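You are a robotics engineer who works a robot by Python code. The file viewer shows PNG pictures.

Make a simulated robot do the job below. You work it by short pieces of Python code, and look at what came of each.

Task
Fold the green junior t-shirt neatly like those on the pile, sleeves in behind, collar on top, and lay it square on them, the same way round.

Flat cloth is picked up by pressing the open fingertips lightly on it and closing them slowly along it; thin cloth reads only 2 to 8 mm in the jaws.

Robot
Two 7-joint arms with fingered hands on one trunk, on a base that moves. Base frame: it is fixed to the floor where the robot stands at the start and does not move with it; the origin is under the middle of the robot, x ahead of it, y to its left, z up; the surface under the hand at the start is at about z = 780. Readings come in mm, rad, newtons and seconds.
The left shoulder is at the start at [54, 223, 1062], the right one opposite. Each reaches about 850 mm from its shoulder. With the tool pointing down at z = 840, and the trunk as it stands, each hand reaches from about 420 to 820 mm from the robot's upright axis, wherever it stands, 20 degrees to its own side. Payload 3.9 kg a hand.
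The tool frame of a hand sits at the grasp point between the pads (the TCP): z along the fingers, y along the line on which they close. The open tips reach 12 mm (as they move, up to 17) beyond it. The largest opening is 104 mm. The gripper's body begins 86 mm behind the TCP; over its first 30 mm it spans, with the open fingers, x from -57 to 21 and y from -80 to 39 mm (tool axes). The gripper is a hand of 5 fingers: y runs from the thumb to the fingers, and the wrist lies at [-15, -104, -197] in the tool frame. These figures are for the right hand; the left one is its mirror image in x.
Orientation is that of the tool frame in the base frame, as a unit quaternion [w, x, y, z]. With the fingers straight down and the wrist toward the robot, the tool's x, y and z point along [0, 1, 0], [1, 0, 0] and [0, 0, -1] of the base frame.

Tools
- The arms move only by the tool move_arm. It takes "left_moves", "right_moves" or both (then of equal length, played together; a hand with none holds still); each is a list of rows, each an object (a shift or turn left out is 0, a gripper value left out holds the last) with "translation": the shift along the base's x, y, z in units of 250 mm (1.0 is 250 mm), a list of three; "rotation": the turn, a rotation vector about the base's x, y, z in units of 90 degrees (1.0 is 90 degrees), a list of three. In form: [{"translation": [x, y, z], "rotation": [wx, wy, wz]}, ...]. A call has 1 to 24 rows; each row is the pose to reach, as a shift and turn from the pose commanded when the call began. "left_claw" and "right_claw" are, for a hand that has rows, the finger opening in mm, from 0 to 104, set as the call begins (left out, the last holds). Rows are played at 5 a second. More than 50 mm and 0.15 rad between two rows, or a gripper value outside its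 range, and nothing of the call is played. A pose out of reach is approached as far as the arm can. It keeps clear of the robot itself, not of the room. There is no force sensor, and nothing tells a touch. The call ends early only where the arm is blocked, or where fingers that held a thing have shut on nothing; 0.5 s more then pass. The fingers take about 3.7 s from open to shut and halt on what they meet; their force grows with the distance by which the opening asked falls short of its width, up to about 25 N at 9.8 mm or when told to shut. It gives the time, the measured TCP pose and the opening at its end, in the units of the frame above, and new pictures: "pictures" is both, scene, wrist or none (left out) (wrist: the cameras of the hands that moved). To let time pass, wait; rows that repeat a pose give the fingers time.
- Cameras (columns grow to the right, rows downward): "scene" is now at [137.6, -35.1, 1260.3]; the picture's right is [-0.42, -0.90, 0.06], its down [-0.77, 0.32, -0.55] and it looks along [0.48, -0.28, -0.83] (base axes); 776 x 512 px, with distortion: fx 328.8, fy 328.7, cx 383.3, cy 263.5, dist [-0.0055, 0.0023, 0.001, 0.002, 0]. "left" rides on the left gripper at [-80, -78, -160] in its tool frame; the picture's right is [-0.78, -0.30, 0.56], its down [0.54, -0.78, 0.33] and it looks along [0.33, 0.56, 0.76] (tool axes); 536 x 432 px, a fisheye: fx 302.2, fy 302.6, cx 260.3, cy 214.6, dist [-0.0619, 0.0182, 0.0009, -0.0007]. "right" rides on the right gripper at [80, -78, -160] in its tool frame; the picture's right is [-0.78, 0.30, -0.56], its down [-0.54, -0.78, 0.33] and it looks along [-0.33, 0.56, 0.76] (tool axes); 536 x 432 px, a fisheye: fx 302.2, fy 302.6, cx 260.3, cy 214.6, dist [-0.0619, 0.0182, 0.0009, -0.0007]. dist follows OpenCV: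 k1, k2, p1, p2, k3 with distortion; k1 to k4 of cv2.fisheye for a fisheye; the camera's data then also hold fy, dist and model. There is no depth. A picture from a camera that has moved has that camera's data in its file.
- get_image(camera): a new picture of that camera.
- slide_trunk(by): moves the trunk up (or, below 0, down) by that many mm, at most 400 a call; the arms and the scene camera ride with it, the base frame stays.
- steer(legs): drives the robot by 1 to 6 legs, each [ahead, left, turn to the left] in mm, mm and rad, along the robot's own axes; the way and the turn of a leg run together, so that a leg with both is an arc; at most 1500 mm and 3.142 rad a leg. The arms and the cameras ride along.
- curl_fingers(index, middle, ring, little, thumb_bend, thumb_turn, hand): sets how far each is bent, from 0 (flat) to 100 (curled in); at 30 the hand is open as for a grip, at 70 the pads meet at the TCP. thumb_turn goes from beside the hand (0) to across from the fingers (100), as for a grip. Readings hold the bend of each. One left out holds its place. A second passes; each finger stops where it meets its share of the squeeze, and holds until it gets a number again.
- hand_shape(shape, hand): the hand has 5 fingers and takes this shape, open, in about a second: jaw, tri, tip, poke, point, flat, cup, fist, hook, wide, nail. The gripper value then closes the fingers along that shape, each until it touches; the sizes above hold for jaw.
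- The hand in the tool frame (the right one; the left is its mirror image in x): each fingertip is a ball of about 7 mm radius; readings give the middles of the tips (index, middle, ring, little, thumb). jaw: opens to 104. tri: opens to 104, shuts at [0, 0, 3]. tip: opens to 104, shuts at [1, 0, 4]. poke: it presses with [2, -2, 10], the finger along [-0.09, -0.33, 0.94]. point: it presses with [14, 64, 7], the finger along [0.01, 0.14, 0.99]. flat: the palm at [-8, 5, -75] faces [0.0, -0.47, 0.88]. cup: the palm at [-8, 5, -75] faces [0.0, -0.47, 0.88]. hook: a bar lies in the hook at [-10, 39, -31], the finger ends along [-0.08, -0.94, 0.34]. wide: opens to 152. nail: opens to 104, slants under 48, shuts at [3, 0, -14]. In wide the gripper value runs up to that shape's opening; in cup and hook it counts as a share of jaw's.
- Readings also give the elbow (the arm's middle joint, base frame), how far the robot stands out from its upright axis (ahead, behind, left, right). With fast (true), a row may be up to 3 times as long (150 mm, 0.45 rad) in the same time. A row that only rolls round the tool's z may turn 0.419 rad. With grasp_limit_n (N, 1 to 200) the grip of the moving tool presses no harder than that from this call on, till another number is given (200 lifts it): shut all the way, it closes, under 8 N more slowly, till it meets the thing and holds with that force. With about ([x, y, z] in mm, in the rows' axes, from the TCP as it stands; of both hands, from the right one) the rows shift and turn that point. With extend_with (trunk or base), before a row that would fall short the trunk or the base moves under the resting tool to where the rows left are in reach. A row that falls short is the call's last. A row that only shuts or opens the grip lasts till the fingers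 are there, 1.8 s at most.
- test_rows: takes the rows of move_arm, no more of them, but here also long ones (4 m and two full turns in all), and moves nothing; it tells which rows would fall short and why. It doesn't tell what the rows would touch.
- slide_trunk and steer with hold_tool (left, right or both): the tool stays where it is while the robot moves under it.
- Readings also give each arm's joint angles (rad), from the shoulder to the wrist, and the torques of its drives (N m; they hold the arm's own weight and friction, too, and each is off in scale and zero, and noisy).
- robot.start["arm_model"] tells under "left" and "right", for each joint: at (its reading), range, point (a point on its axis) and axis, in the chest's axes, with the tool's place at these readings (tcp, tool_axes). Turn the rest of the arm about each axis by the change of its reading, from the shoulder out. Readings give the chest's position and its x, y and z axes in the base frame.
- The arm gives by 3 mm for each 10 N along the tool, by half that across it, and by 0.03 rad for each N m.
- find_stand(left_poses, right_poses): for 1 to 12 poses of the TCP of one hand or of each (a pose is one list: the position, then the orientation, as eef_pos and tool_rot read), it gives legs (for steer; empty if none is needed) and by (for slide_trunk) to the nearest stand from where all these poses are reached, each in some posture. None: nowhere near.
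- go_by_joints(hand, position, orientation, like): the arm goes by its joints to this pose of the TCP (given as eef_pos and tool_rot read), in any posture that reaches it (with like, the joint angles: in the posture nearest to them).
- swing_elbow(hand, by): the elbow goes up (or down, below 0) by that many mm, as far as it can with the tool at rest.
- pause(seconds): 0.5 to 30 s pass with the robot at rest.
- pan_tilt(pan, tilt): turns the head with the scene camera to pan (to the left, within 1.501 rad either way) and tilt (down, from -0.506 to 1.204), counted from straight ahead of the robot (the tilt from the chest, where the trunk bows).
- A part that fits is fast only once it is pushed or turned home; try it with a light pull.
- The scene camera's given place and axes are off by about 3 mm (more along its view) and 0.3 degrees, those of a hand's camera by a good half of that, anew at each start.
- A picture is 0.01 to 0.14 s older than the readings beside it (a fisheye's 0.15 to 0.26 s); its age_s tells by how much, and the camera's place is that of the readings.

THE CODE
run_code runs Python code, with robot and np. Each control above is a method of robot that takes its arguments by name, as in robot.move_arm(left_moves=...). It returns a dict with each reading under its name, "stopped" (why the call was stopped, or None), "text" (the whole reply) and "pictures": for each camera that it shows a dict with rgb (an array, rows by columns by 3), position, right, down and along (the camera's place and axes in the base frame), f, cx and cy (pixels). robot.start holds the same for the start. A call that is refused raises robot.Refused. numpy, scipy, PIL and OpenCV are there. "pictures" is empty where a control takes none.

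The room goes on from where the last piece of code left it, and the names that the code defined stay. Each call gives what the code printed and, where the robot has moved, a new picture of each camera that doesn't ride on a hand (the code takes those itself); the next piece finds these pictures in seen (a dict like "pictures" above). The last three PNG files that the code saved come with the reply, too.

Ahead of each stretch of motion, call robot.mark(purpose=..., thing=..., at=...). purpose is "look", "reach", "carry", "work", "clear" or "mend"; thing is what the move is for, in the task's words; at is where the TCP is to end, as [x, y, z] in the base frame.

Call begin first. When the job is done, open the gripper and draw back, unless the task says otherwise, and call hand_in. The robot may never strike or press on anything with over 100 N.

Request:
begin()

```text
The code runs in /workdir/runs/start0.
time_s: 0.0
left_eef_pos: [475.6, 37.9, 1073.2]
left_tool_rot: [-0.001, 0.707, 0.707, 0.001]
left_gripper_width: 103.6
left_shape: jaw
left_bend: [30.0, 30.0, 30.0, 30.0, 30.0, 97.0]
left_fingertips: [[-5.8, 58.2, 3.1], [11.6, 59.1, 4.1], [28.6, 59.9, -0.2], [42.6, 57.3, -19.0], [0.2, -59.1, 2.2]]
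left_joint angles: [2.157, 0.44, -1.389, 1.838, 1.408, -1.707, 1.368]
left_joint torques: [15.41, 0.23, 5.76, -2.25, -0.69, 0.12, -0.12]
left_elbow: [329.0, 345.0, 1194.0]
right_eef_pos: [483.6, -334.8, 1057.6]
right_tool_rot: [-0.001, 0.708, 0.706, 0.001]
right_gripper_width: 103.6
right_shape: jaw
right_bend: [30.0, 30.0, 30.0, 30.0, 30.0, 97.0]
right_fingertips: [[6.4, 58.4, 3.1], [-10.5, 58.9, 3.6], [-27.9, 58.4, 0.4], [-42.7, 57.7, -18.3], [-0.4, -58.4, 2.8]]
right_joint angles: [1.749, 1.159, -0.932, 1.908, -1.775, 1.7, -2.482]
right_joint torques: [11.86, -0.09, 6.89, -0.88, -0.44, -0.71, 0.1]
right_elbow: [199.0, -517.0, 1078.0]
trunk travel left (down, up): [-185.0, 206.0]
robot x, y, heading: [1.9, 1.2, 0.005]
stands out: [560.0, 420.0, 410.0, 590.0]
chest position: [15.8, -1.4, 1067.6]
chest axes: [[0.9882, 0.0002, -0.1533], [0.0, 1.0, 0.0013], [0.1533, -0.0013, 0.9882]]
head pan, tilt: [-0.442, 0.848]
at 0 s; pictures: scene
```

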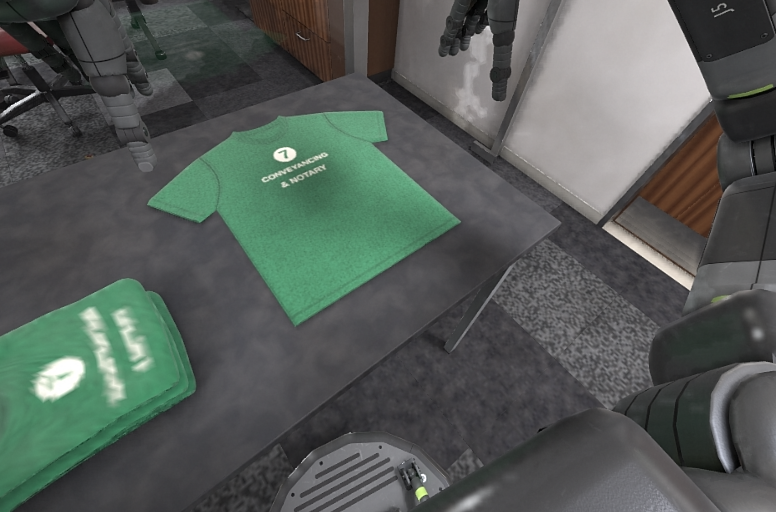

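```python
import numpy as np, cv2, json
from PIL import Image
print(robot.start.keys())
for k,v in robot.start.items():
    if k not in ('pictures','text'): print(k, v)
P={}
for c in ('scene','left','right'):
    r=robot.get_image(camera=c)
    p=r['pictures'][c]; P[c]=p
    print(c,{k:v for k,v in p.items() if k!='rgb'})
    Image.fromarray(p['rgb']).resize((p['rgb'].shape[1]*2,p['rgb'].shape[0]*2),Image.LANCZOS).save(f'{c}0.png')
```

```text
dict_keys(['stopped', 'text', 'time_s', 'left_eef_pos', 'left_tool_rot', 'left_gripper_width', 'left_shape', 'left_bend', 'left_fingertips', 'left_joint angles', 'left_joint torques', 'left_elbow', 'right_eef_pos', 'right_tool_rot', 'right_gripper_width', 'right_shape', 'right_bend', 'right_fingertips', 'right_joint angles', 'right_joint torques', 'right_elbow', 'trunk travel left (down, up)', 'robot x, y, heading', 'stands out', 'chest position', 'chest axes', 'head pan, tilt', 'pictures', 'arm_model'])
stopped None
time_s 0.0
left_eef_pos [475.6, 37.9, 1073.2]
left_tool_rot [-0.001, 0.707, 0.707, 0.001]
left_gripper_width 103.6
left_shape jaw
left_bend [30.0, 30.0, 30.0, 30.0, 30.0, 97.0]
left_fingertips [[-5.8, 58.2, 3.1], [11.6, 59.1, 4.1], [28.6, 59.9, -0.2], [42.6, 57.3, -19.0], [0.2, -59.1, 2.2]]
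left_joint angles [2.157, 0.44, -1.389, 1.838, 1.408, -1.707, 1.368]
left_joint torques [15.41, 0.23, 5.76, -2.25, -0.69, 0.12, -0.12]
left_elbow [329.0, 345.0, 1194.0]
right_eef_pos [483.6, -334.8, 1057.6]
right_tool_rot [-0.001, 0.708, 0.706, 0.001]
right_gripper_width 103.6
right_shape jaw
right_bend [30.0, 30.0, 30.0, 30.0, 30.0, 97.0]
right_fingertips [[6.4, 58.4, 3.1], [-10.5, 58.9, 3.6], [-27.9, 58.4, 0.4], [-42.7, 57.7, -18.3], [-0.4, -58.4, 2.8]]
right_joint angles [1.749, 1.159, -0.932, 1.908, -1.775, 1.7, -2.482]
right_joint torques [11.86, -0.09, 6.89, -0.88, -0.44, -0.71, 0.1]
right_elbow [199.0, -517.0, 1078.0]
trunk travel left (down, up) [-185.0, 206.0]
robot x, y, heading [1.9, 1.2, 0.005]
stands out [560.0, 420.0, 410.0, 590.0]
chest position [15.8, -1.4, 1067.6]
chest axes [[0.9882, 0.0002, -0.1533], [0.0, 1.0, 0.0013], [0.1533, -0.0013, 0.9882]]
head pan, tilt [-0.442, 0.848]
arm_model {'left': {'at': [2.15723, 0.43912, -1.38928, 1.83713, 1.40796, -1.70606, 1.36921], 'range': [[-1.15192, 2.96706], [-0.40143, 2.56563], [-2.56563, 2.56563], [0.03491, 2.51327], [-2.86234, 2.86234], [-2.00713, 2.00713], [-3.00197, 3.00197]], 'point': [[38.2, 155.0, 0.2], [38.2, 224.5, 0.1], [112.2, 266.3, 49.4], [289.9, 346.1, 172.1], [309.6, 255.7, 206.8], [318.0, 56.2, 255.7], [357.4, 56.1, 217.4]], 'axis': [[-0.0002, -1.0, 0.0013], [-0.5548, 0.0012, 0.832], [-0.7531, -0.4257, -0.5016], [0.6095, -0.1646, -0.7755], [-0.0406, 0.9705, -0.2379], [-0.6824, -0.2008, -0.7028], [-0.7177, 0.0017, 0.6964]], 'slides': [False, False, False, False, False, False, False], 'tcp': [451.5, 40.8, 77.0], 'tool_axes': [[0.0009, 1.0, -0.0015], [0.9881, -0.0006, 0.1541], [0.1541, -0.0017, -0.9881]]}, 'right': {'at': [1.74865, 1.15872, -0.93235, 1.90764, -1.7757, 1.70065, -2.48133], 'range': [[-1.15192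, 2.96706], [-0.40143, 2.56563], [-2.56563, 2.56563], [0.03491, 2.51327], [-2.86234, 2.86234], [-2.00713, 2.00713], [-3.00197, 3.00197]], 'point': [[38.1, -152.1, 0.6], [38.1, -221.6, 0.7], [76.8, -311.7, 7.9], [179.5, -515.3, 38.9], [234.8, -471.8, 108.2], [327.9, -346.9, 242.5], [367.4, -346.9, 204.2]], 'axis': [[-0.0002, -1.0, 0.0013], [0.1785, -0.0013, -0.9839], [0.394, -0.9162, 0.0727], [-0.6807, -0.2377, 0.693], [0.4527, 0.6072, 0.653], [-0.4254, 0.7907, -0.4403], [0.7184, -0.0008, -0.6956]], 'slides': [False, False, False, False, False, False, False], 'tcp': [461.7, -332.0, 63.8], 'tool_axes': [[0.0015, 1.0, 0.0004], [0.9879, -0.0015, 0.1552], [0.1552, 0.0002, -0.9879]]}}
scene {'position': array([ 137.6,  -35.1, 1260.3]), 'right': array([-0.4224, -0.9041,  0.0643]), 'down': array([-0.7711,  0.3211, -0.5498]), 'along': array([ 0.4764, -0.2818, -0.8328]), 'f': 328.8, 'cx': 383.3, 'cy': 263.5, 'fy': 328.7, 'dist': array([-0.0055,  0.0023,  0.001 ,  0.002 ,  0.    ]), 'model': 'radial', 'age_s': 0.042}
left {'position': array([ 398.1,  -42.4, 1232.5]), 'right': array([-0.297 , -0.775 , -0.5579]), 'down': array([-0.777 ,  0.5357, -0.3306]), 'along': array([ 0.5551,  0.3353, -0.7612]), 'f': 302.2, 'cx': 260.3, 'cy': 214.6, 'fy': 302.6, 'dist': array([-0.0619,  0.0182,  0.0009, -0.0007]), 'model': 'fisheye', 'age_s': 0.209}
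right {'position': array([ 407. , -255. , 1218.9]), 'right': array([ 0.2949, -0.7786,  0.5538]), 'down': array([-0.7777, -0.5324, -0.3344]), 'along': array([ 0.5552, -0.3321, -0.7625]), 'f': 302.2, 'cx': 260.3, 'cy': 214.6, 'fy': 302.6, 'dist': array([-0.0619,  0.0182,  0.0009, -0.0007]), 'model': 'fisheye', 'age_s': 0.236}
at 0 s; pictures: scene0.png, left0.png, right0.png
```

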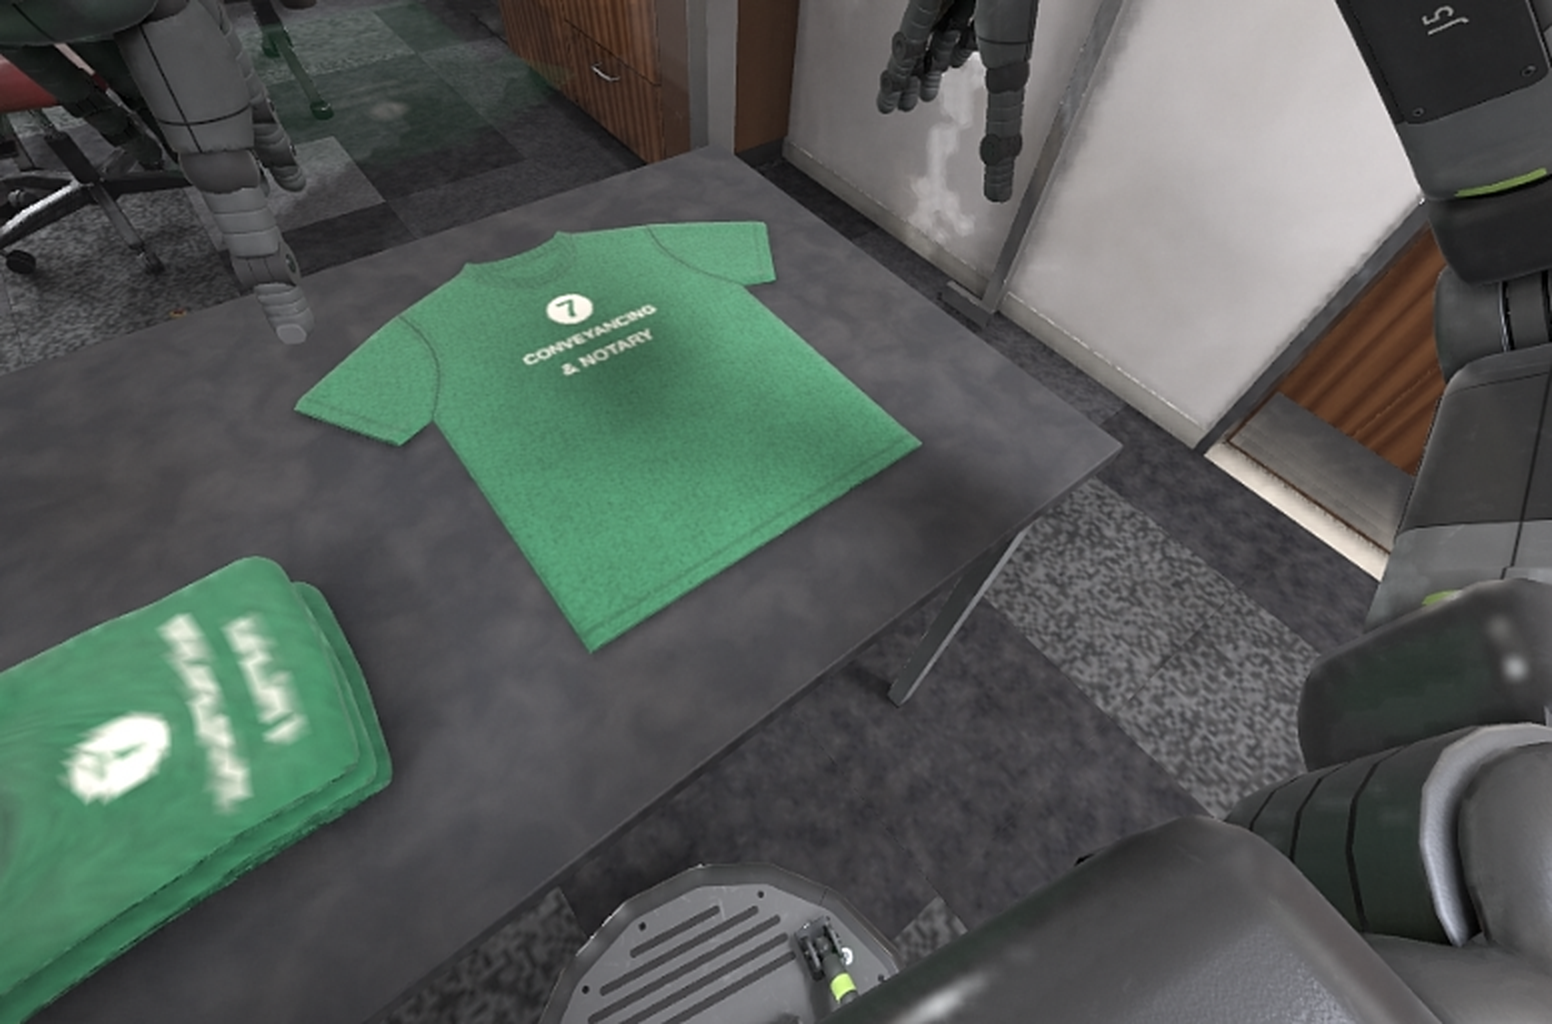

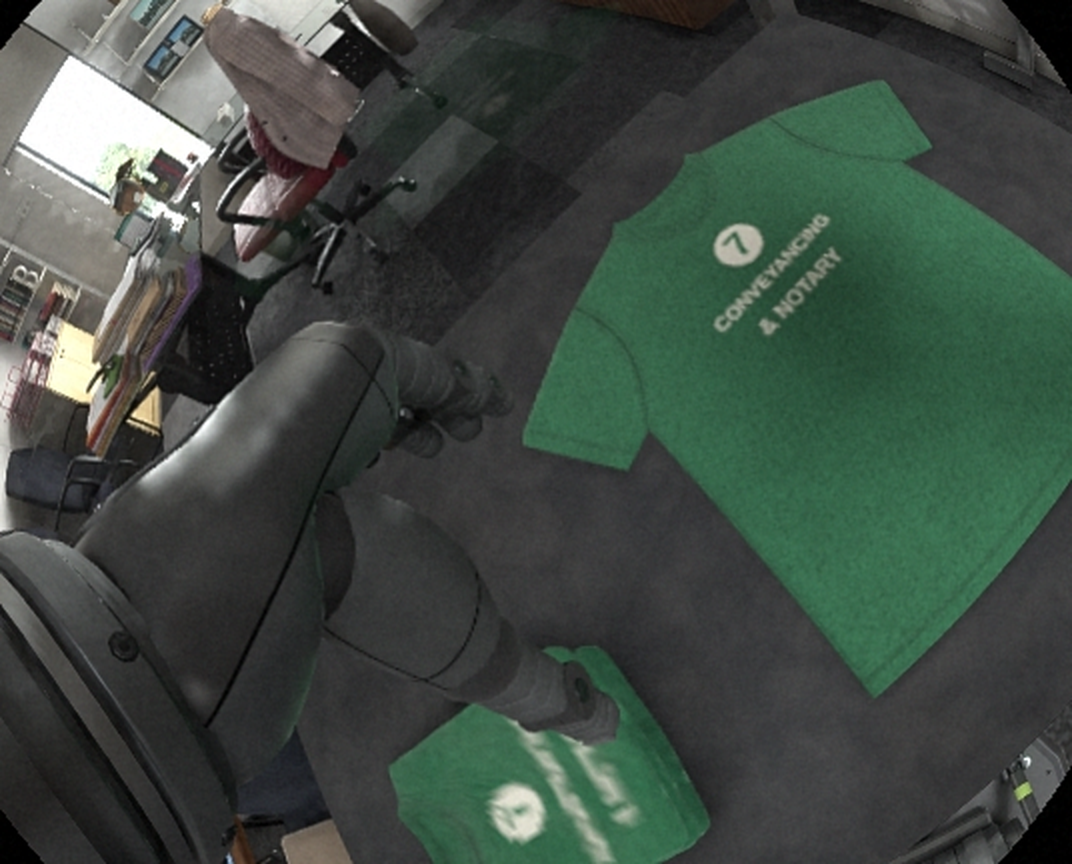

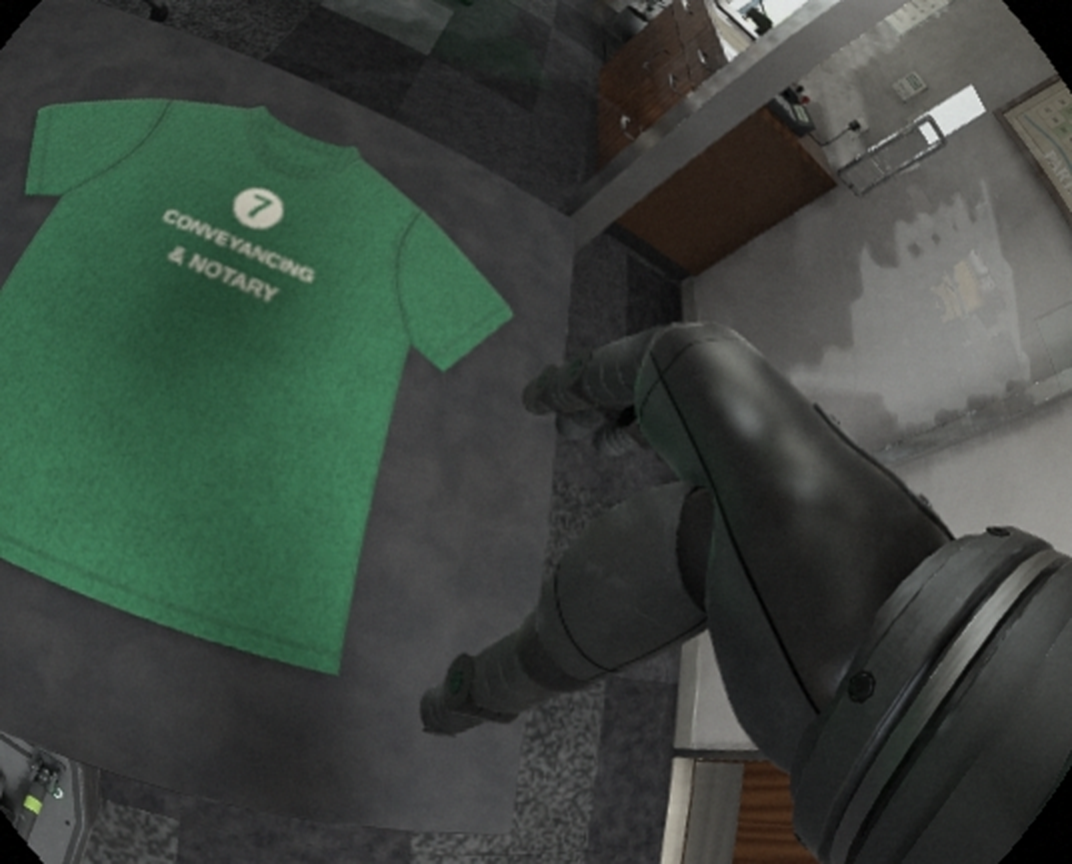

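```python
def Rm(p): return np.array([p['right'],p['down'],p['along']],float)
def Km(p): return np.array([[p['f'],0,p['cx']],[0,p.get('fy',p['f']),p['cy']],[0,0,1.]])
def proj(p,X):
    X=np.asarray(X,float).reshape(-1,3)
    c=(X-np.array(p['position']))@Rm(p).T
    d=np.array(p['dist'],float)
    if p['model']=='fisheye':
        r=np.hypot(c[:,0],c[:,1]); th=np.arctan2(r,c[:,2])
        td=th*(1+d[0]*th**2+d[1]*th**4+d[2]*th**6+d[3]*th**8)
        s=td/np.maximum(r,1e-9); x=c[:,0]*s; y=c[:,1]*s
        bad=th>1.45
    else:
        z=np.maximum(c[:,2],1e-6); a=c[:,0]/z; b=c[:,1]/z; r2=a*a+b*b
        k=1+d[0]*r2+d[1]*r2**2+d[4]*r2**3
        x=a*k+2*d[2]*a*b+d[3]*(r2+2*a*a); y=b*k+d[2]*(r2+2*b*b)+2*d[3]*a*b
        bad=(c[:,2]<=0)|(r2>4)
    u=np.stack([x*p['f']+p['cx'],y*p.get('fy',p['f'])+p['cy']],1)
    u[bad]=-1000
    return u
def ray(p,uv):
    uv=np.array(uv,float).reshape(-1,1,2)
    d=np.array(p['dist'],float)
    if p['model']=='fisheye': n=cv2.fisheye.undistortPoints(uv,Km(p),d[:4].reshape(4,1))
    else: n=cv2.undistortPoints(uv,Km(p),d)
    n=n.reshape(-1,2); v=np.c_[n,np.ones(len(n))]@Rm(p)
    return v/np.linalg.norm(v,axis=1,keepdims=True)
def onz(p,uv,z):
    v=ray(p,uv); o=np.array(p['position']); t=(z-o[2])/v[:,2]
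    return o+v*t[:,None]
def tri(obs):
    A=np.zeros((3,3));b=np.zeros(3);L=[]
    for p,uv in obs:
        v=ray(p,uv)[0];o=np.array(p['position']);M=np.eye(3)-np.outer(v,v);A+=M;b+=M@o;L.append((M,o))
    X=np.linalg.solve(A,b)
    return X,[round(float(np.linalg.norm(M@(X-o))),1) for M,o in L]
def ortho(p,z,xr=(200,1000),yr=(-750,650),s=1.0,grid=True,name=None,pts=None):
    xs=np.arange(xr[1],xr[0],-1/s); ys=np.arange(yr[1],yr[0],-1/s)
    YY,XX=np.meshgrid(ys,xs)
    u=proj(p,np.stack([XX.ravel(),YY.ravel(),np.full(XX.size,z)],1)).reshape(XX.shape+(2,)).astype(np.float32)
    im=cv2.remap(p['rgb'],u[...,0],u[...,1],cv2.INTER_CUBIC)
    if grid:
        ov=im.copy()
        for x in range(int(np.ceil(xr[0]/50)*50),int(xr[1]),50):
            r=int((xr[1]-x)*s); cv2.line(ov,(0,r),(im.shape[1],r),(255,255,0) if x%100==0 else (150,150,150),1)
        for y in range(int(np.ceil(yr[0]/50)*50),int(yr[1]),50):
            c=int((yr[1]-y)*s); cv2.line(ov,(c,0),(c,im.shape[0]),(255,255,0) if y%100==0 else (150,150,150),1)
        im=cv2.addWeighted(im,0.75,ov,0.25,0)
        for x in range(int(np.ceil(xr[0]/100)*100),int(xr[1]),100):
            cv2.putText(im,str(x),(2,int((xr[1]-x)*s)-2),0,0.45,(255,255,0),1)
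        for y in range(int(np.ceil(yr[0]/100)*100),int(yr[1]),100):
            cv2.putText(im,str(y),(int((yr[1]-y)*s)+2,12),0,0.45,(255,255,0),1)
    if pts is not None:
        for q in pts: cv2.circle(im,(int((yr[1]-q[1])*s),int((xr[1]-q[0])*s)),3,(255,0,0),-1)
    if name: Image.fromarray(im).save(name)
    return im
h=lambda a:(np.array(a,float)+0.5)/2-0.5
S,Lc,Rc=P['scene'],P['left'],P['right']
for n,obs in dict(hemL=[(S,(593,653)),(Lc,(877,697))],hemR=[(S,(921,443)),(Rc,(339,674))],
  slLtop=[(S,(294,408)),(Lc,(524,444)),(Rc,(39,108))],slLbot=[(S,(402,445)),(Lc,(628,470)),(Rc,(26,194))],
  slRtop=[(S,(765,222)),(Lc,(884,80)),(Rc,(513,316))],slRbot=[(S,(775,281)),(Lc,(932,147)),(Rc,(444,371))],
  pitL=[(S,(436,421)),(Lc,(650,431)),(Rc,(61,196))],pitR=[(S,(744,286)),(Lc,(905,162)),(Rc,(411,346))],
  neckL=[(S,(467,263)),(Lc,(614,223)),(Rc,(264,107))],neckR=[(S,(561,231)),(Lc,(686,155)),(Rc,(356,149))],
  logo=[(S,(570,308)),(Lc,(738,245)),(Rc,(259,208))],
  tabNR=[(S,(1122,445)),(Rc,(512,833))],pilelogo=[(S,(118,757)),(Lc,(517,812))]).items():
    X,e=tri([(p,h(u)) for p,u in obs]);print(n,X.round(1),e)
robot.mark(purpose='look',thing='the pile of folded t-shirts',at=[475.6,37.9,1073.2])
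r=robot.pan_tilt(pan=0.25,tilt=0.9)
P['s1']=r['pictures']['scene']
ortho(S,780,name='o0.png'); ortho(P['s1'],780,name='o1.png');
```

```text
hemL [361.  -25.1 776.8] [0.1, 0.1]
hemR [ 449.2 -382.1  773.3] [1.6, 1.6]
slLtop [713.5 161.  779.4] [3.5, 1.4, 4.7]
slLbot [630.2  77.2 778.2] [3.6, 1.0, 4.4]
slRtop [ 833.9 -391.2  783.8] [2.9, 2.2, 3.0]
slRbot [ 727.5 -354.8  779.7] [3.3, 2.9, 4.3]
pitL [650.   44.2 778.2] [4.4, 0.4, 4.7]
pitR [ 730.6 -316.4  779.8] [2.8, 2.4, 3.4]
neckL [886.  -31.7 777.6] [4.1, 1.6, 3.6]
neckR [ 910.3 -147.8  777.7] [3.9, 0.6, 3.5]
logo [ 763.8 -119.6  778.2] [2.6, 1.3, 3.7]
tabNR [ 370.6 -579.1  769.4] [0.8, 0.8]
pilelogo [386.5 255.8 828.5] [1.0, 1.0]
at 1 s; pictures: scene, o0.png, o1.png
```

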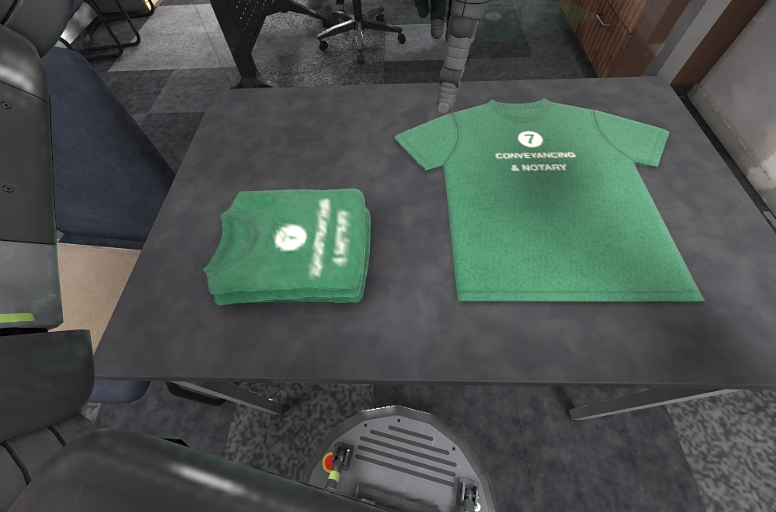

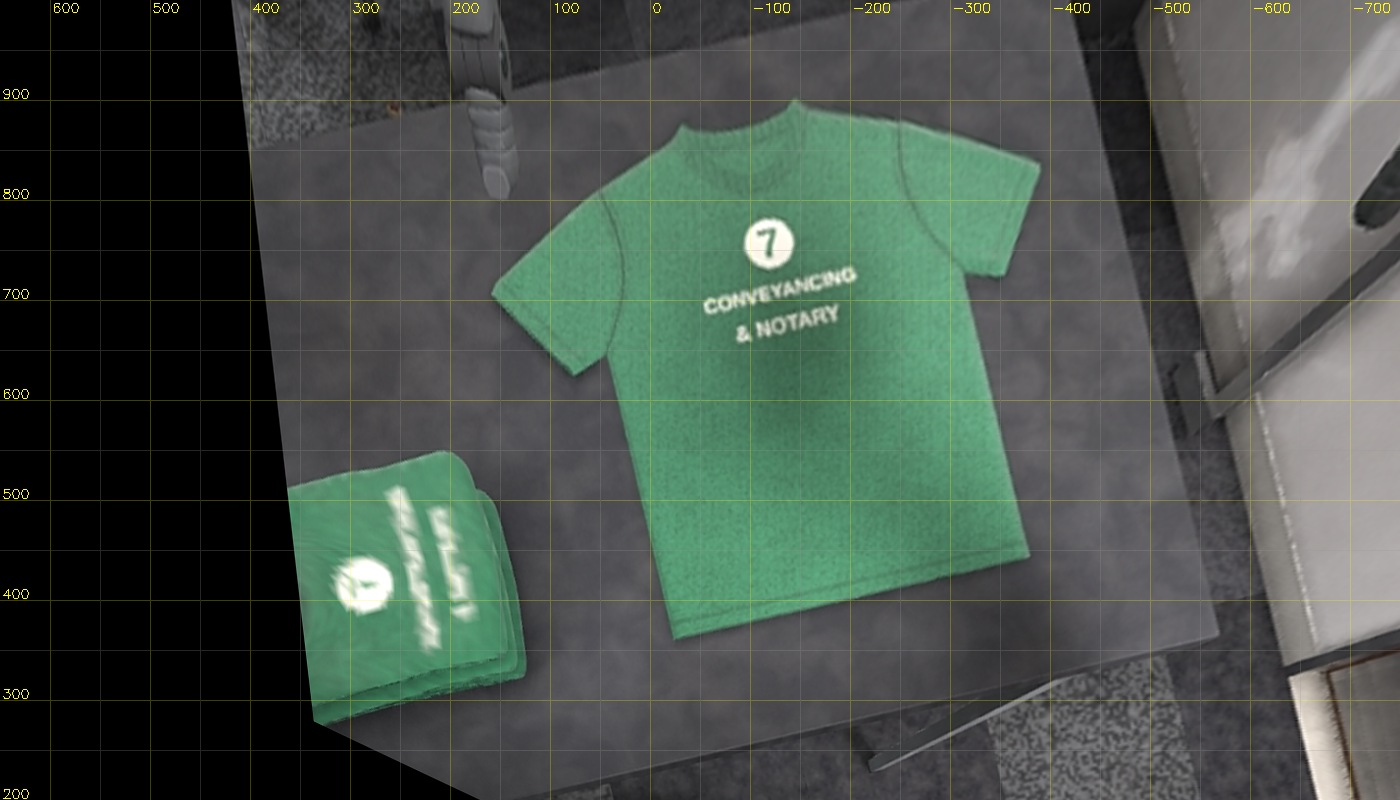

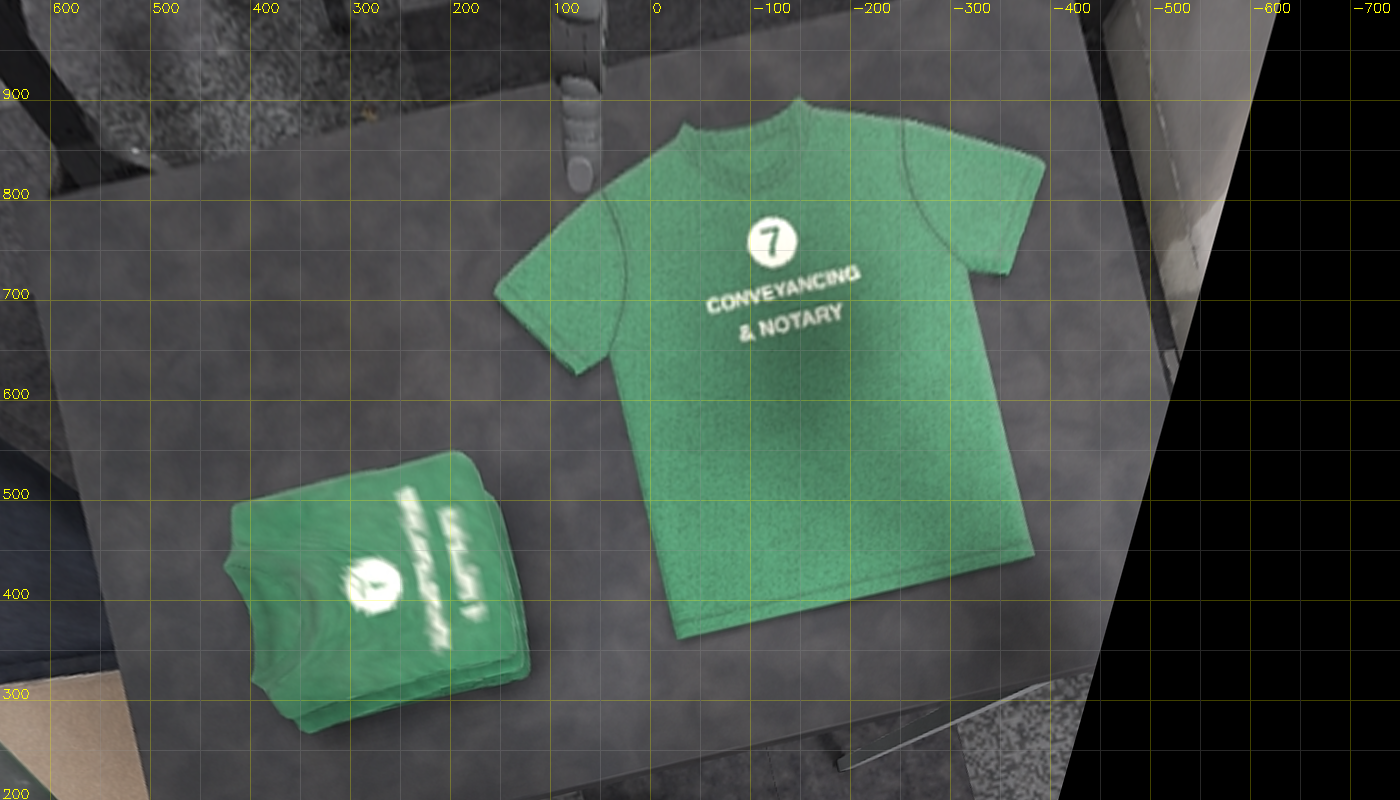

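```python
def avg(cam,n=6):
    ps=[robot.get_image(camera=cam)['pictures'][cam] for _ in range(n)]
    p=dict(ps[-1]); p['rgb']=np.mean([q['rgb'] for q in ps],0).round().astype(np.uint8); return p
def crop(p,box,k,name,g=1.0):
    a=p['rgb'][box[1]:box[3],box[0]:box[2]].astype(float)*g
    Image.fromarray(a.clip(0,255).astype(np.uint8)).resize(((box[2]-box[0])*k,(box[3]-box[1])*k),Image.BICUBIC).save(name)
S1=avg('scene'); L1=avg('left'); R1=avg('right')
print({k:v for k,v in S1.items() if k!='rgb'})
crop(S1,(190,170,390,320),7,'c1.png',1.3)
crop(L1,(180,310,380,432),7,'c2.png',1.5)
crop(S,(0,260,210,512),5,'c3.png',1.3)
```

```text
{'position': array([ 139.2,   17.1, 1255.9]), 'right': array([ 0.2446, -0.9688, -0.0392]), 'down': array([-0.8461, -0.1935, -0.4967]), 'along': array([ 0.4736,  0.1547, -0.8671]), 'f': 328.8, 'cx': 383.3, 'cy': 263.5, 'fy': 328.7, 'dist': array([-0.0055,  0.0023,  0.001 ,  0.002 ,  0.    ]), 'model': 'radial', 'age_s': 0.031}
at 1 s; pictures: c1.png, c2.png, c3.png
```

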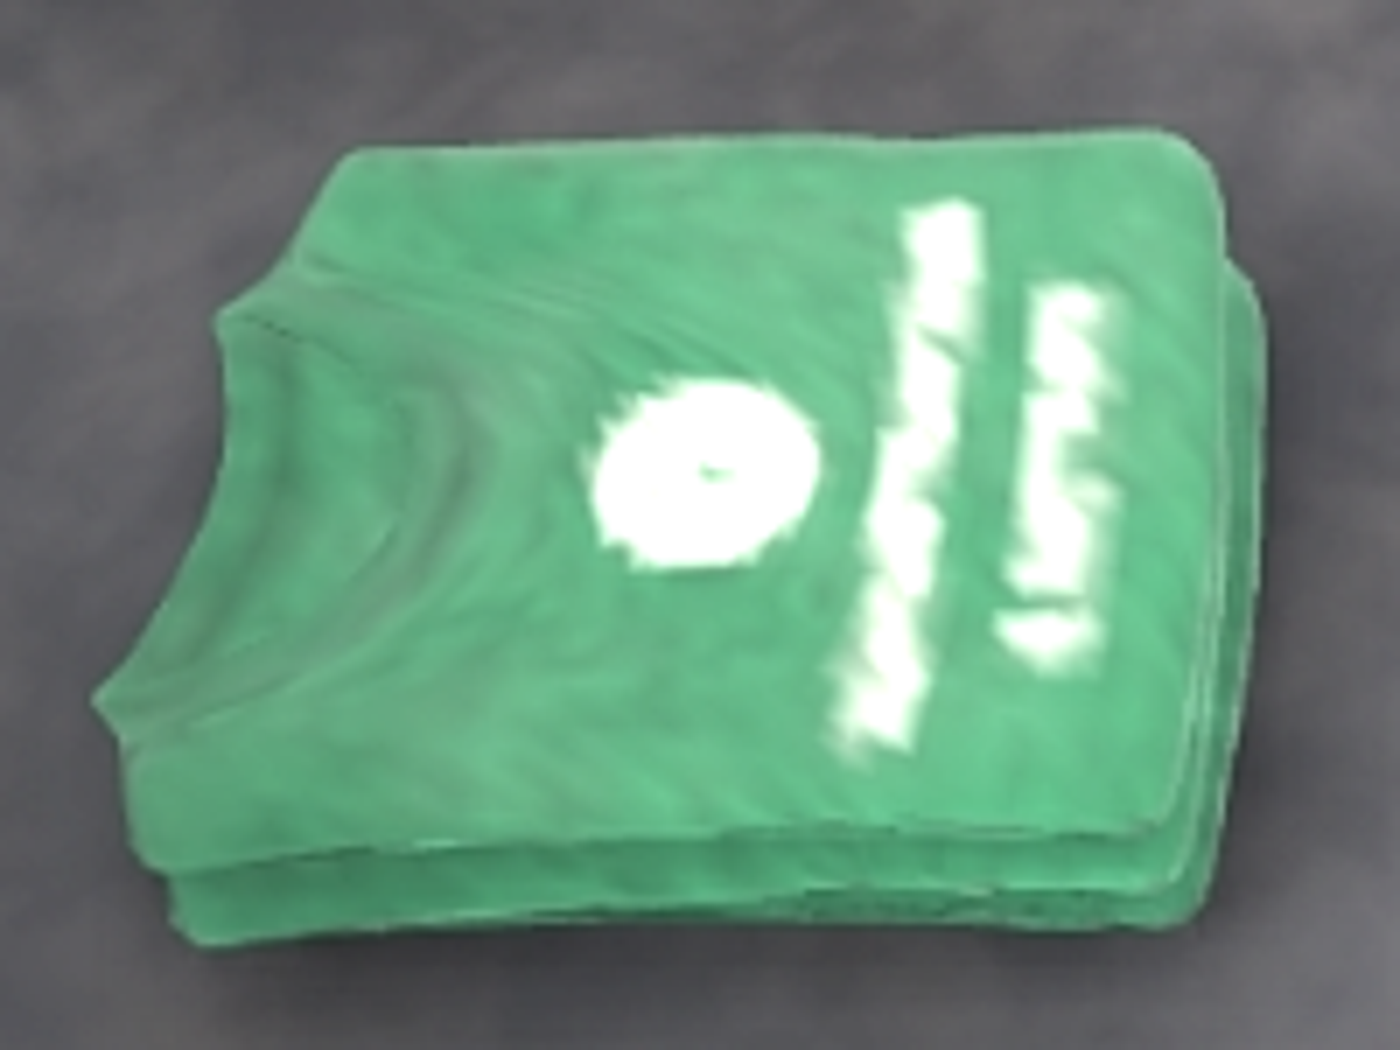

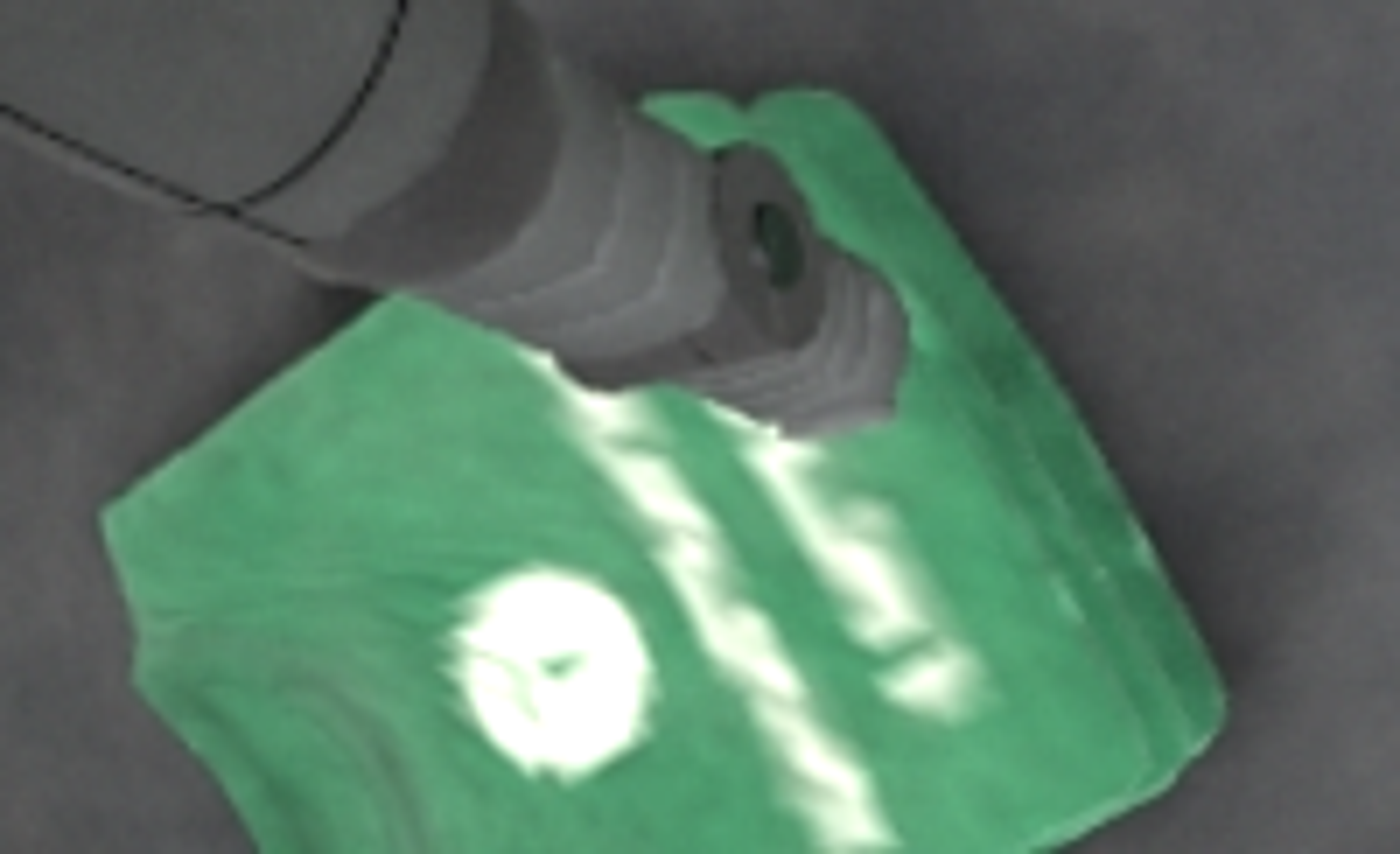

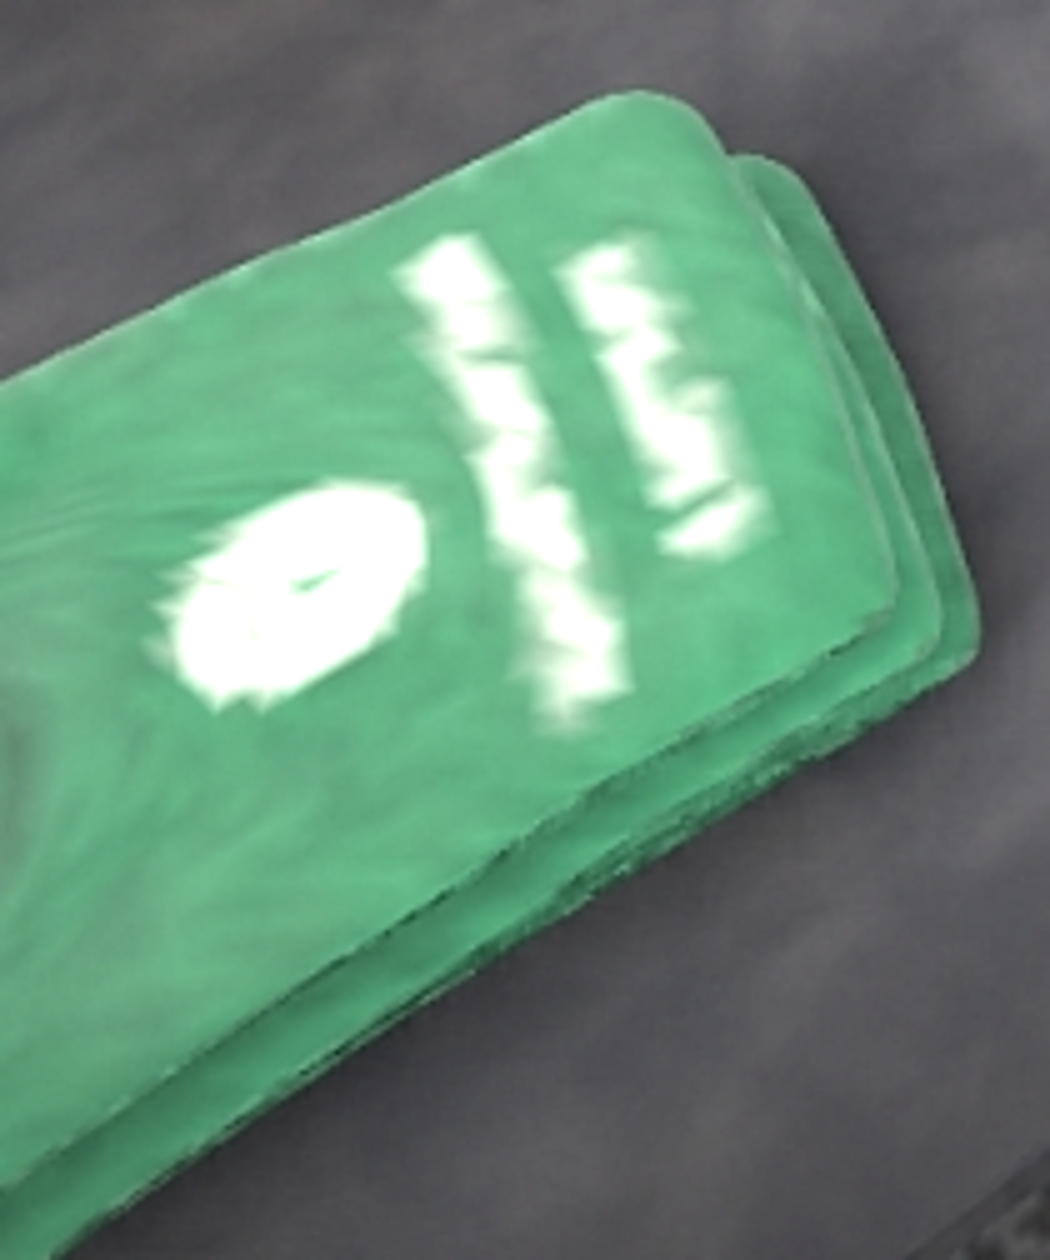

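```python
TH=np.radians(13.0)
U=np.array([np.cos(TH),np.sin(TH),0]);V=np.array([-np.sin(TH),np.cos(TH),0]);Z=np.array([0,0,1.])
T=np.stack([U,V,Z],1)   # table->base
def tb(q): return np.asarray(q,float)@T.T
def bt(X): return np.asarray(X,float)@T
def tcam(p):
    q=dict(p)
    for k in ('position','right','down','along'): q[k]=bt(p[k])
    return q
def top(p,z,ur,vr,s,name=None,pts=None,g=1.0):
    q=tcam(p); q['rgb']=(q['rgb'].astype(float)*g).clip(0,255).astype(np.uint8)
    return ortho(q,z,ur,vr,s,True,name,pts)
top(S1,779,(200,950),(-680,50),1.6,'a.png')
top(S1,828,(280,600),(0,350),3.2,'b.png')
top(S1,0,(-100,900),(-900,700),0.8,'c.png',g=1.5)
for n,obs in dict(farcollarcorner=[(S1,(190+352/7,170+150/7)),(L1,(180+100/7,310+513/7))],
   necktip=[(S1,(190+215/7,170+316/7)),(L1,(180+133/7,310+682/7))],
   logo=[(S1,(190+712/7,170+472/7)),(L1,(180+560/7,310+665/7)),(S,(312/5,260+582/5))],
   amp=[(S1,(190+1048/7,170+634/7)),(L1,(180+930/7,310+688/7)),(S,(712/5,260+532/5))]).items():
    X,e=tri([(p,np.array(u)-0.5) for p,u in obs]);print(n,bt(X).round(1),e)
```

```text
farcollarcorner [530.  263.1 834.8] [3.3, 3.3]
necktip [487.1 292.  823.4] [3.3, 3.3]
logo [433.9 157.1 829.8] [2.2, 2.4, 0.4]
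amp [385.4  75.2 838.1] [2.8, 2.6, 1.2]
at 1 s; pictures: a.png, b.png, c.png
```

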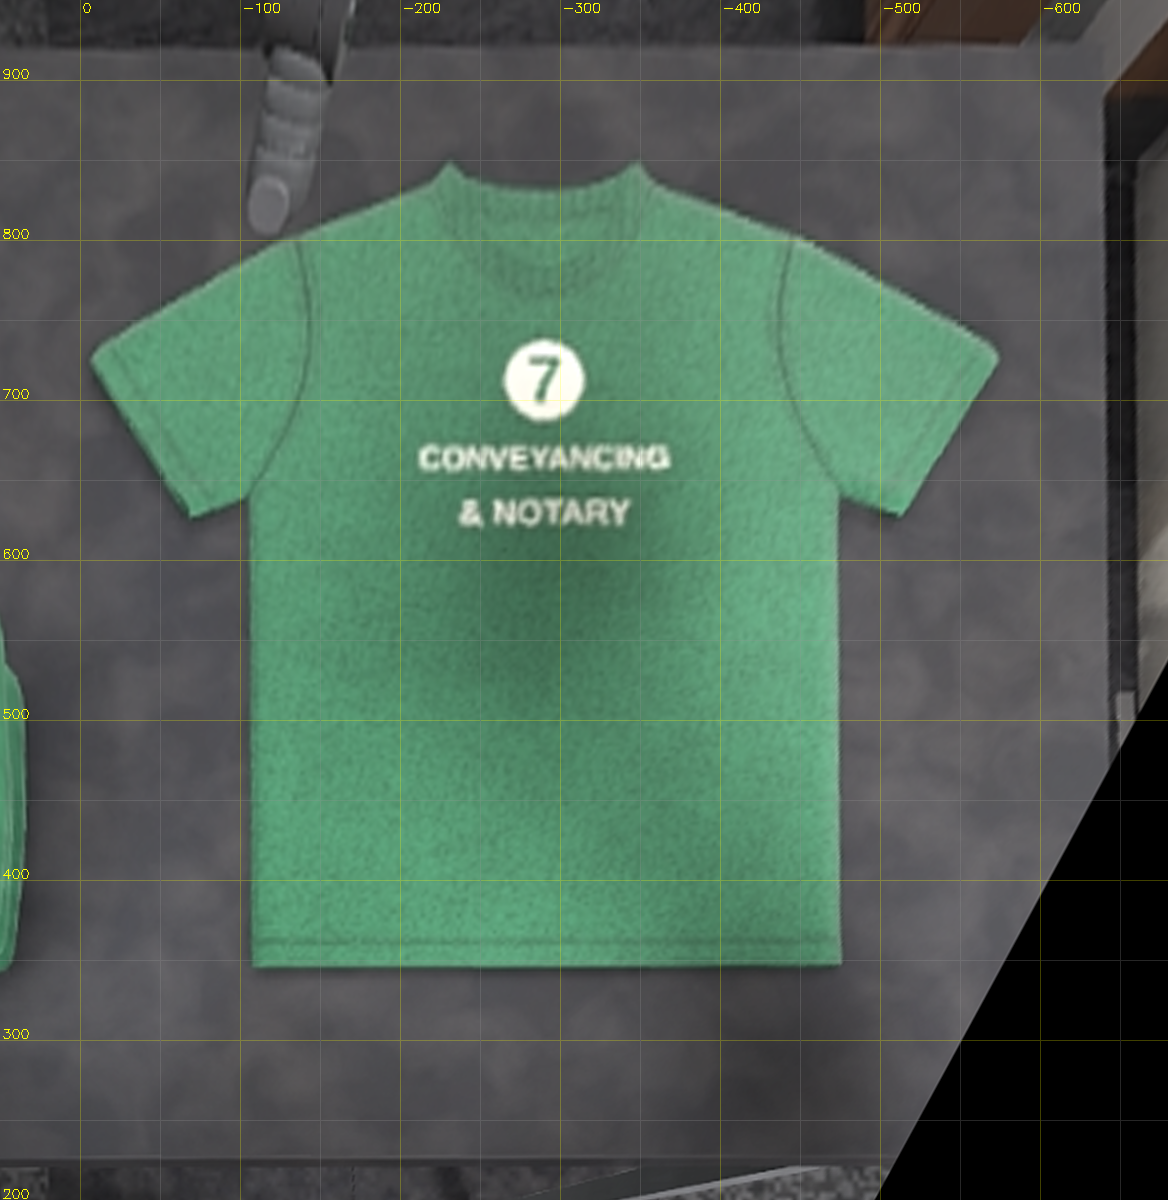

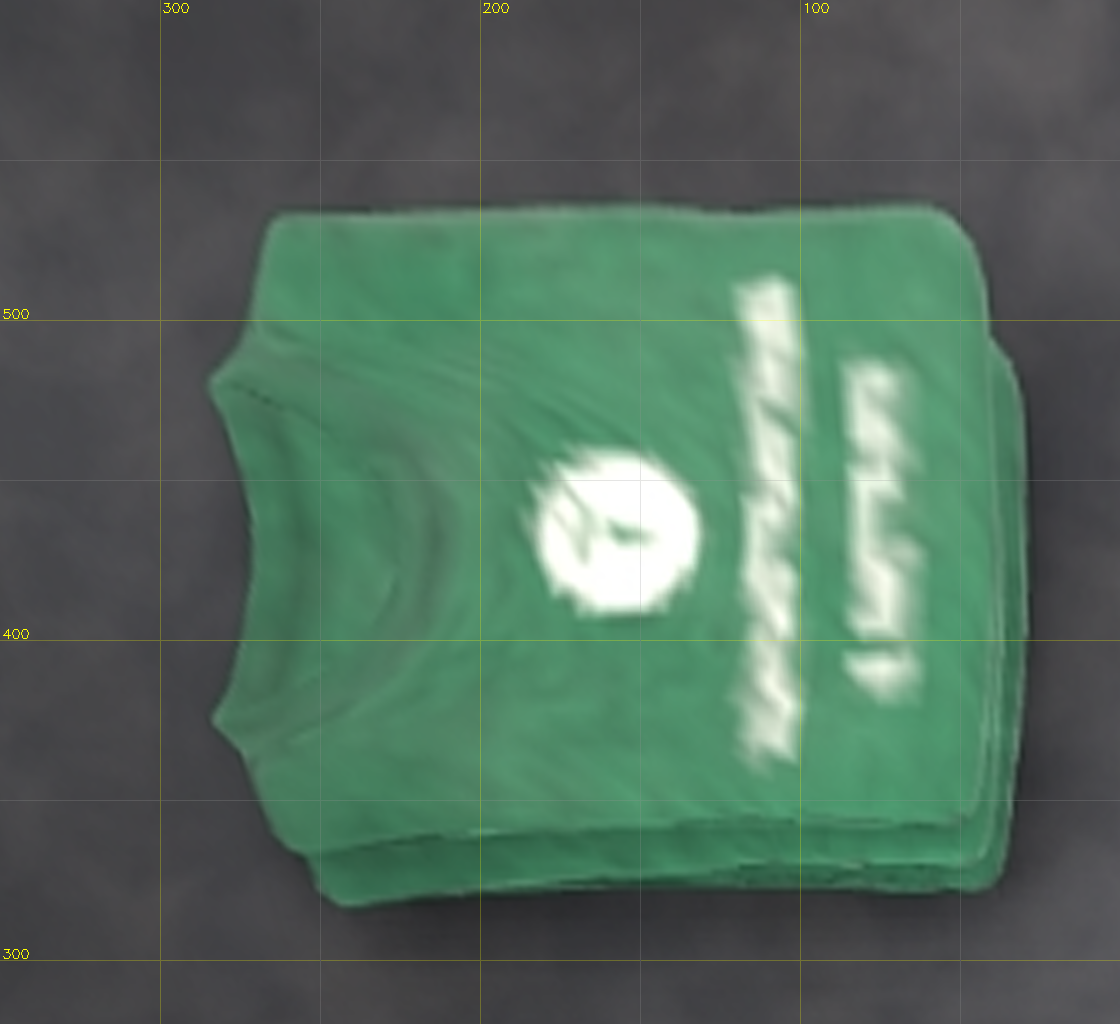

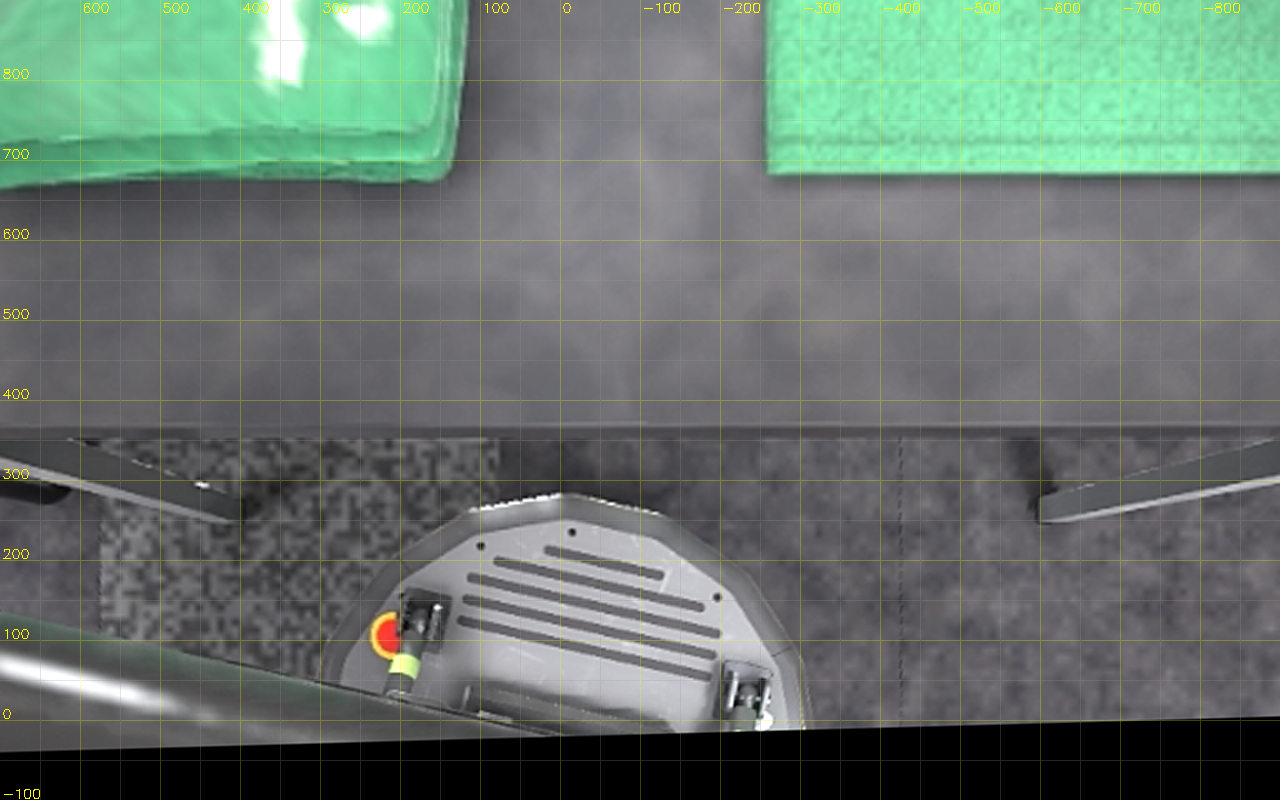

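```python
from scipy.spatial.transform import Rotation as Rot
crop(R1,(100,35,220,125),10,'c1.png',1.8)
crop(S1,(430,250,560,320),9,'c2.png',1.4)
def q_of(R):
    x,y,z,w=Rot.from_matrix(R).as_quat(); return [w,x,y,z]
def R_of(q): return Rot.from_quat([q[1],q[2],q[3],q[0]]).as_matrix()
def ori(yaw,roll=0,pitch=0):
    # table frame; yaw: direction of tool y (thumb->fingers) from +u, deg; roll about tool y, pitch about tool x
    a=np.radians(yaw); y=np.array([np.cos(a),np.sin(a),0]); z=np.array([0,0,-1.]); x=np.cross(y,z)
    R=np.stack([x,y,z],1)@Rot.from_euler('y',roll,degrees=True).as_matrix()@Rot.from_euler('x',pitch,degrees=True).as_matrix()
    return T@R
print(bt(ori(90,-25).T).round(2))
def pose(p,R): return list(map(float,tb(p)))+list(map(float,q_of(R)))
for tilt in (0,15,30):
    Rr=ori(90,-tilt); Rl=ori(-90,0)
    pts=[(-192,790),(-390,990),(-389,790),(-192,990)]
    try:
        r=robot.find_stand(left_poses=[pose((365,v,z),Rl) for v,z in pts],right_poses=[pose((805,v,z),Rr) for v,z in pts])
        print('Rfar',tilt,r if r is None else r.get('text'))
    except Exception as e: print(e)
    Rl=ori(-90,tilt); Rr=ori(90,0)
    try:
        r=robot.find_stand(left_poses=[pose((805,v,z),Rl) for v,z in pts],right_poses=[pose((365,v,z),Rr) for v,z in pts])
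        print('Lfar',tilt,r if r is None else r.get('text'))
    except Exception as e: print(e)
```

```text
[[-0.91  0.   -0.42]
 [ 0.    1.    0.  ]
 [ 0.42 -0.   -0.91]]
Rfar 0 legs: [[225.0, -225.0, 0.0], [0.0, 0.0, 1.047]]
by: 100.0
Lfar 0 legs: [[225.0, -225.0, 0.0], [0.0, 0.0, -0.524]]
by: 100.0
Rfar 15 legs: [[225.0, -225.0, 0.0], [0.0, 0.0, 1.047]]
by: 100.0
Lfar 15 legs: [[225.0, -225.0, 0.0], [0.0, 0.0, -0.524]]
by: 100.0
Rfar 30 legs: [[150.0, -150.0, 0.0], [0.0, 0.0, 0.524]]
by: 0.0
Lfar 30 legs: [[225.0, -225.0, 0.0], [0.0, 0.0, -0.262]]
by: 100.0
at 1 s; pictures: scene, c1.png, c2.png
```

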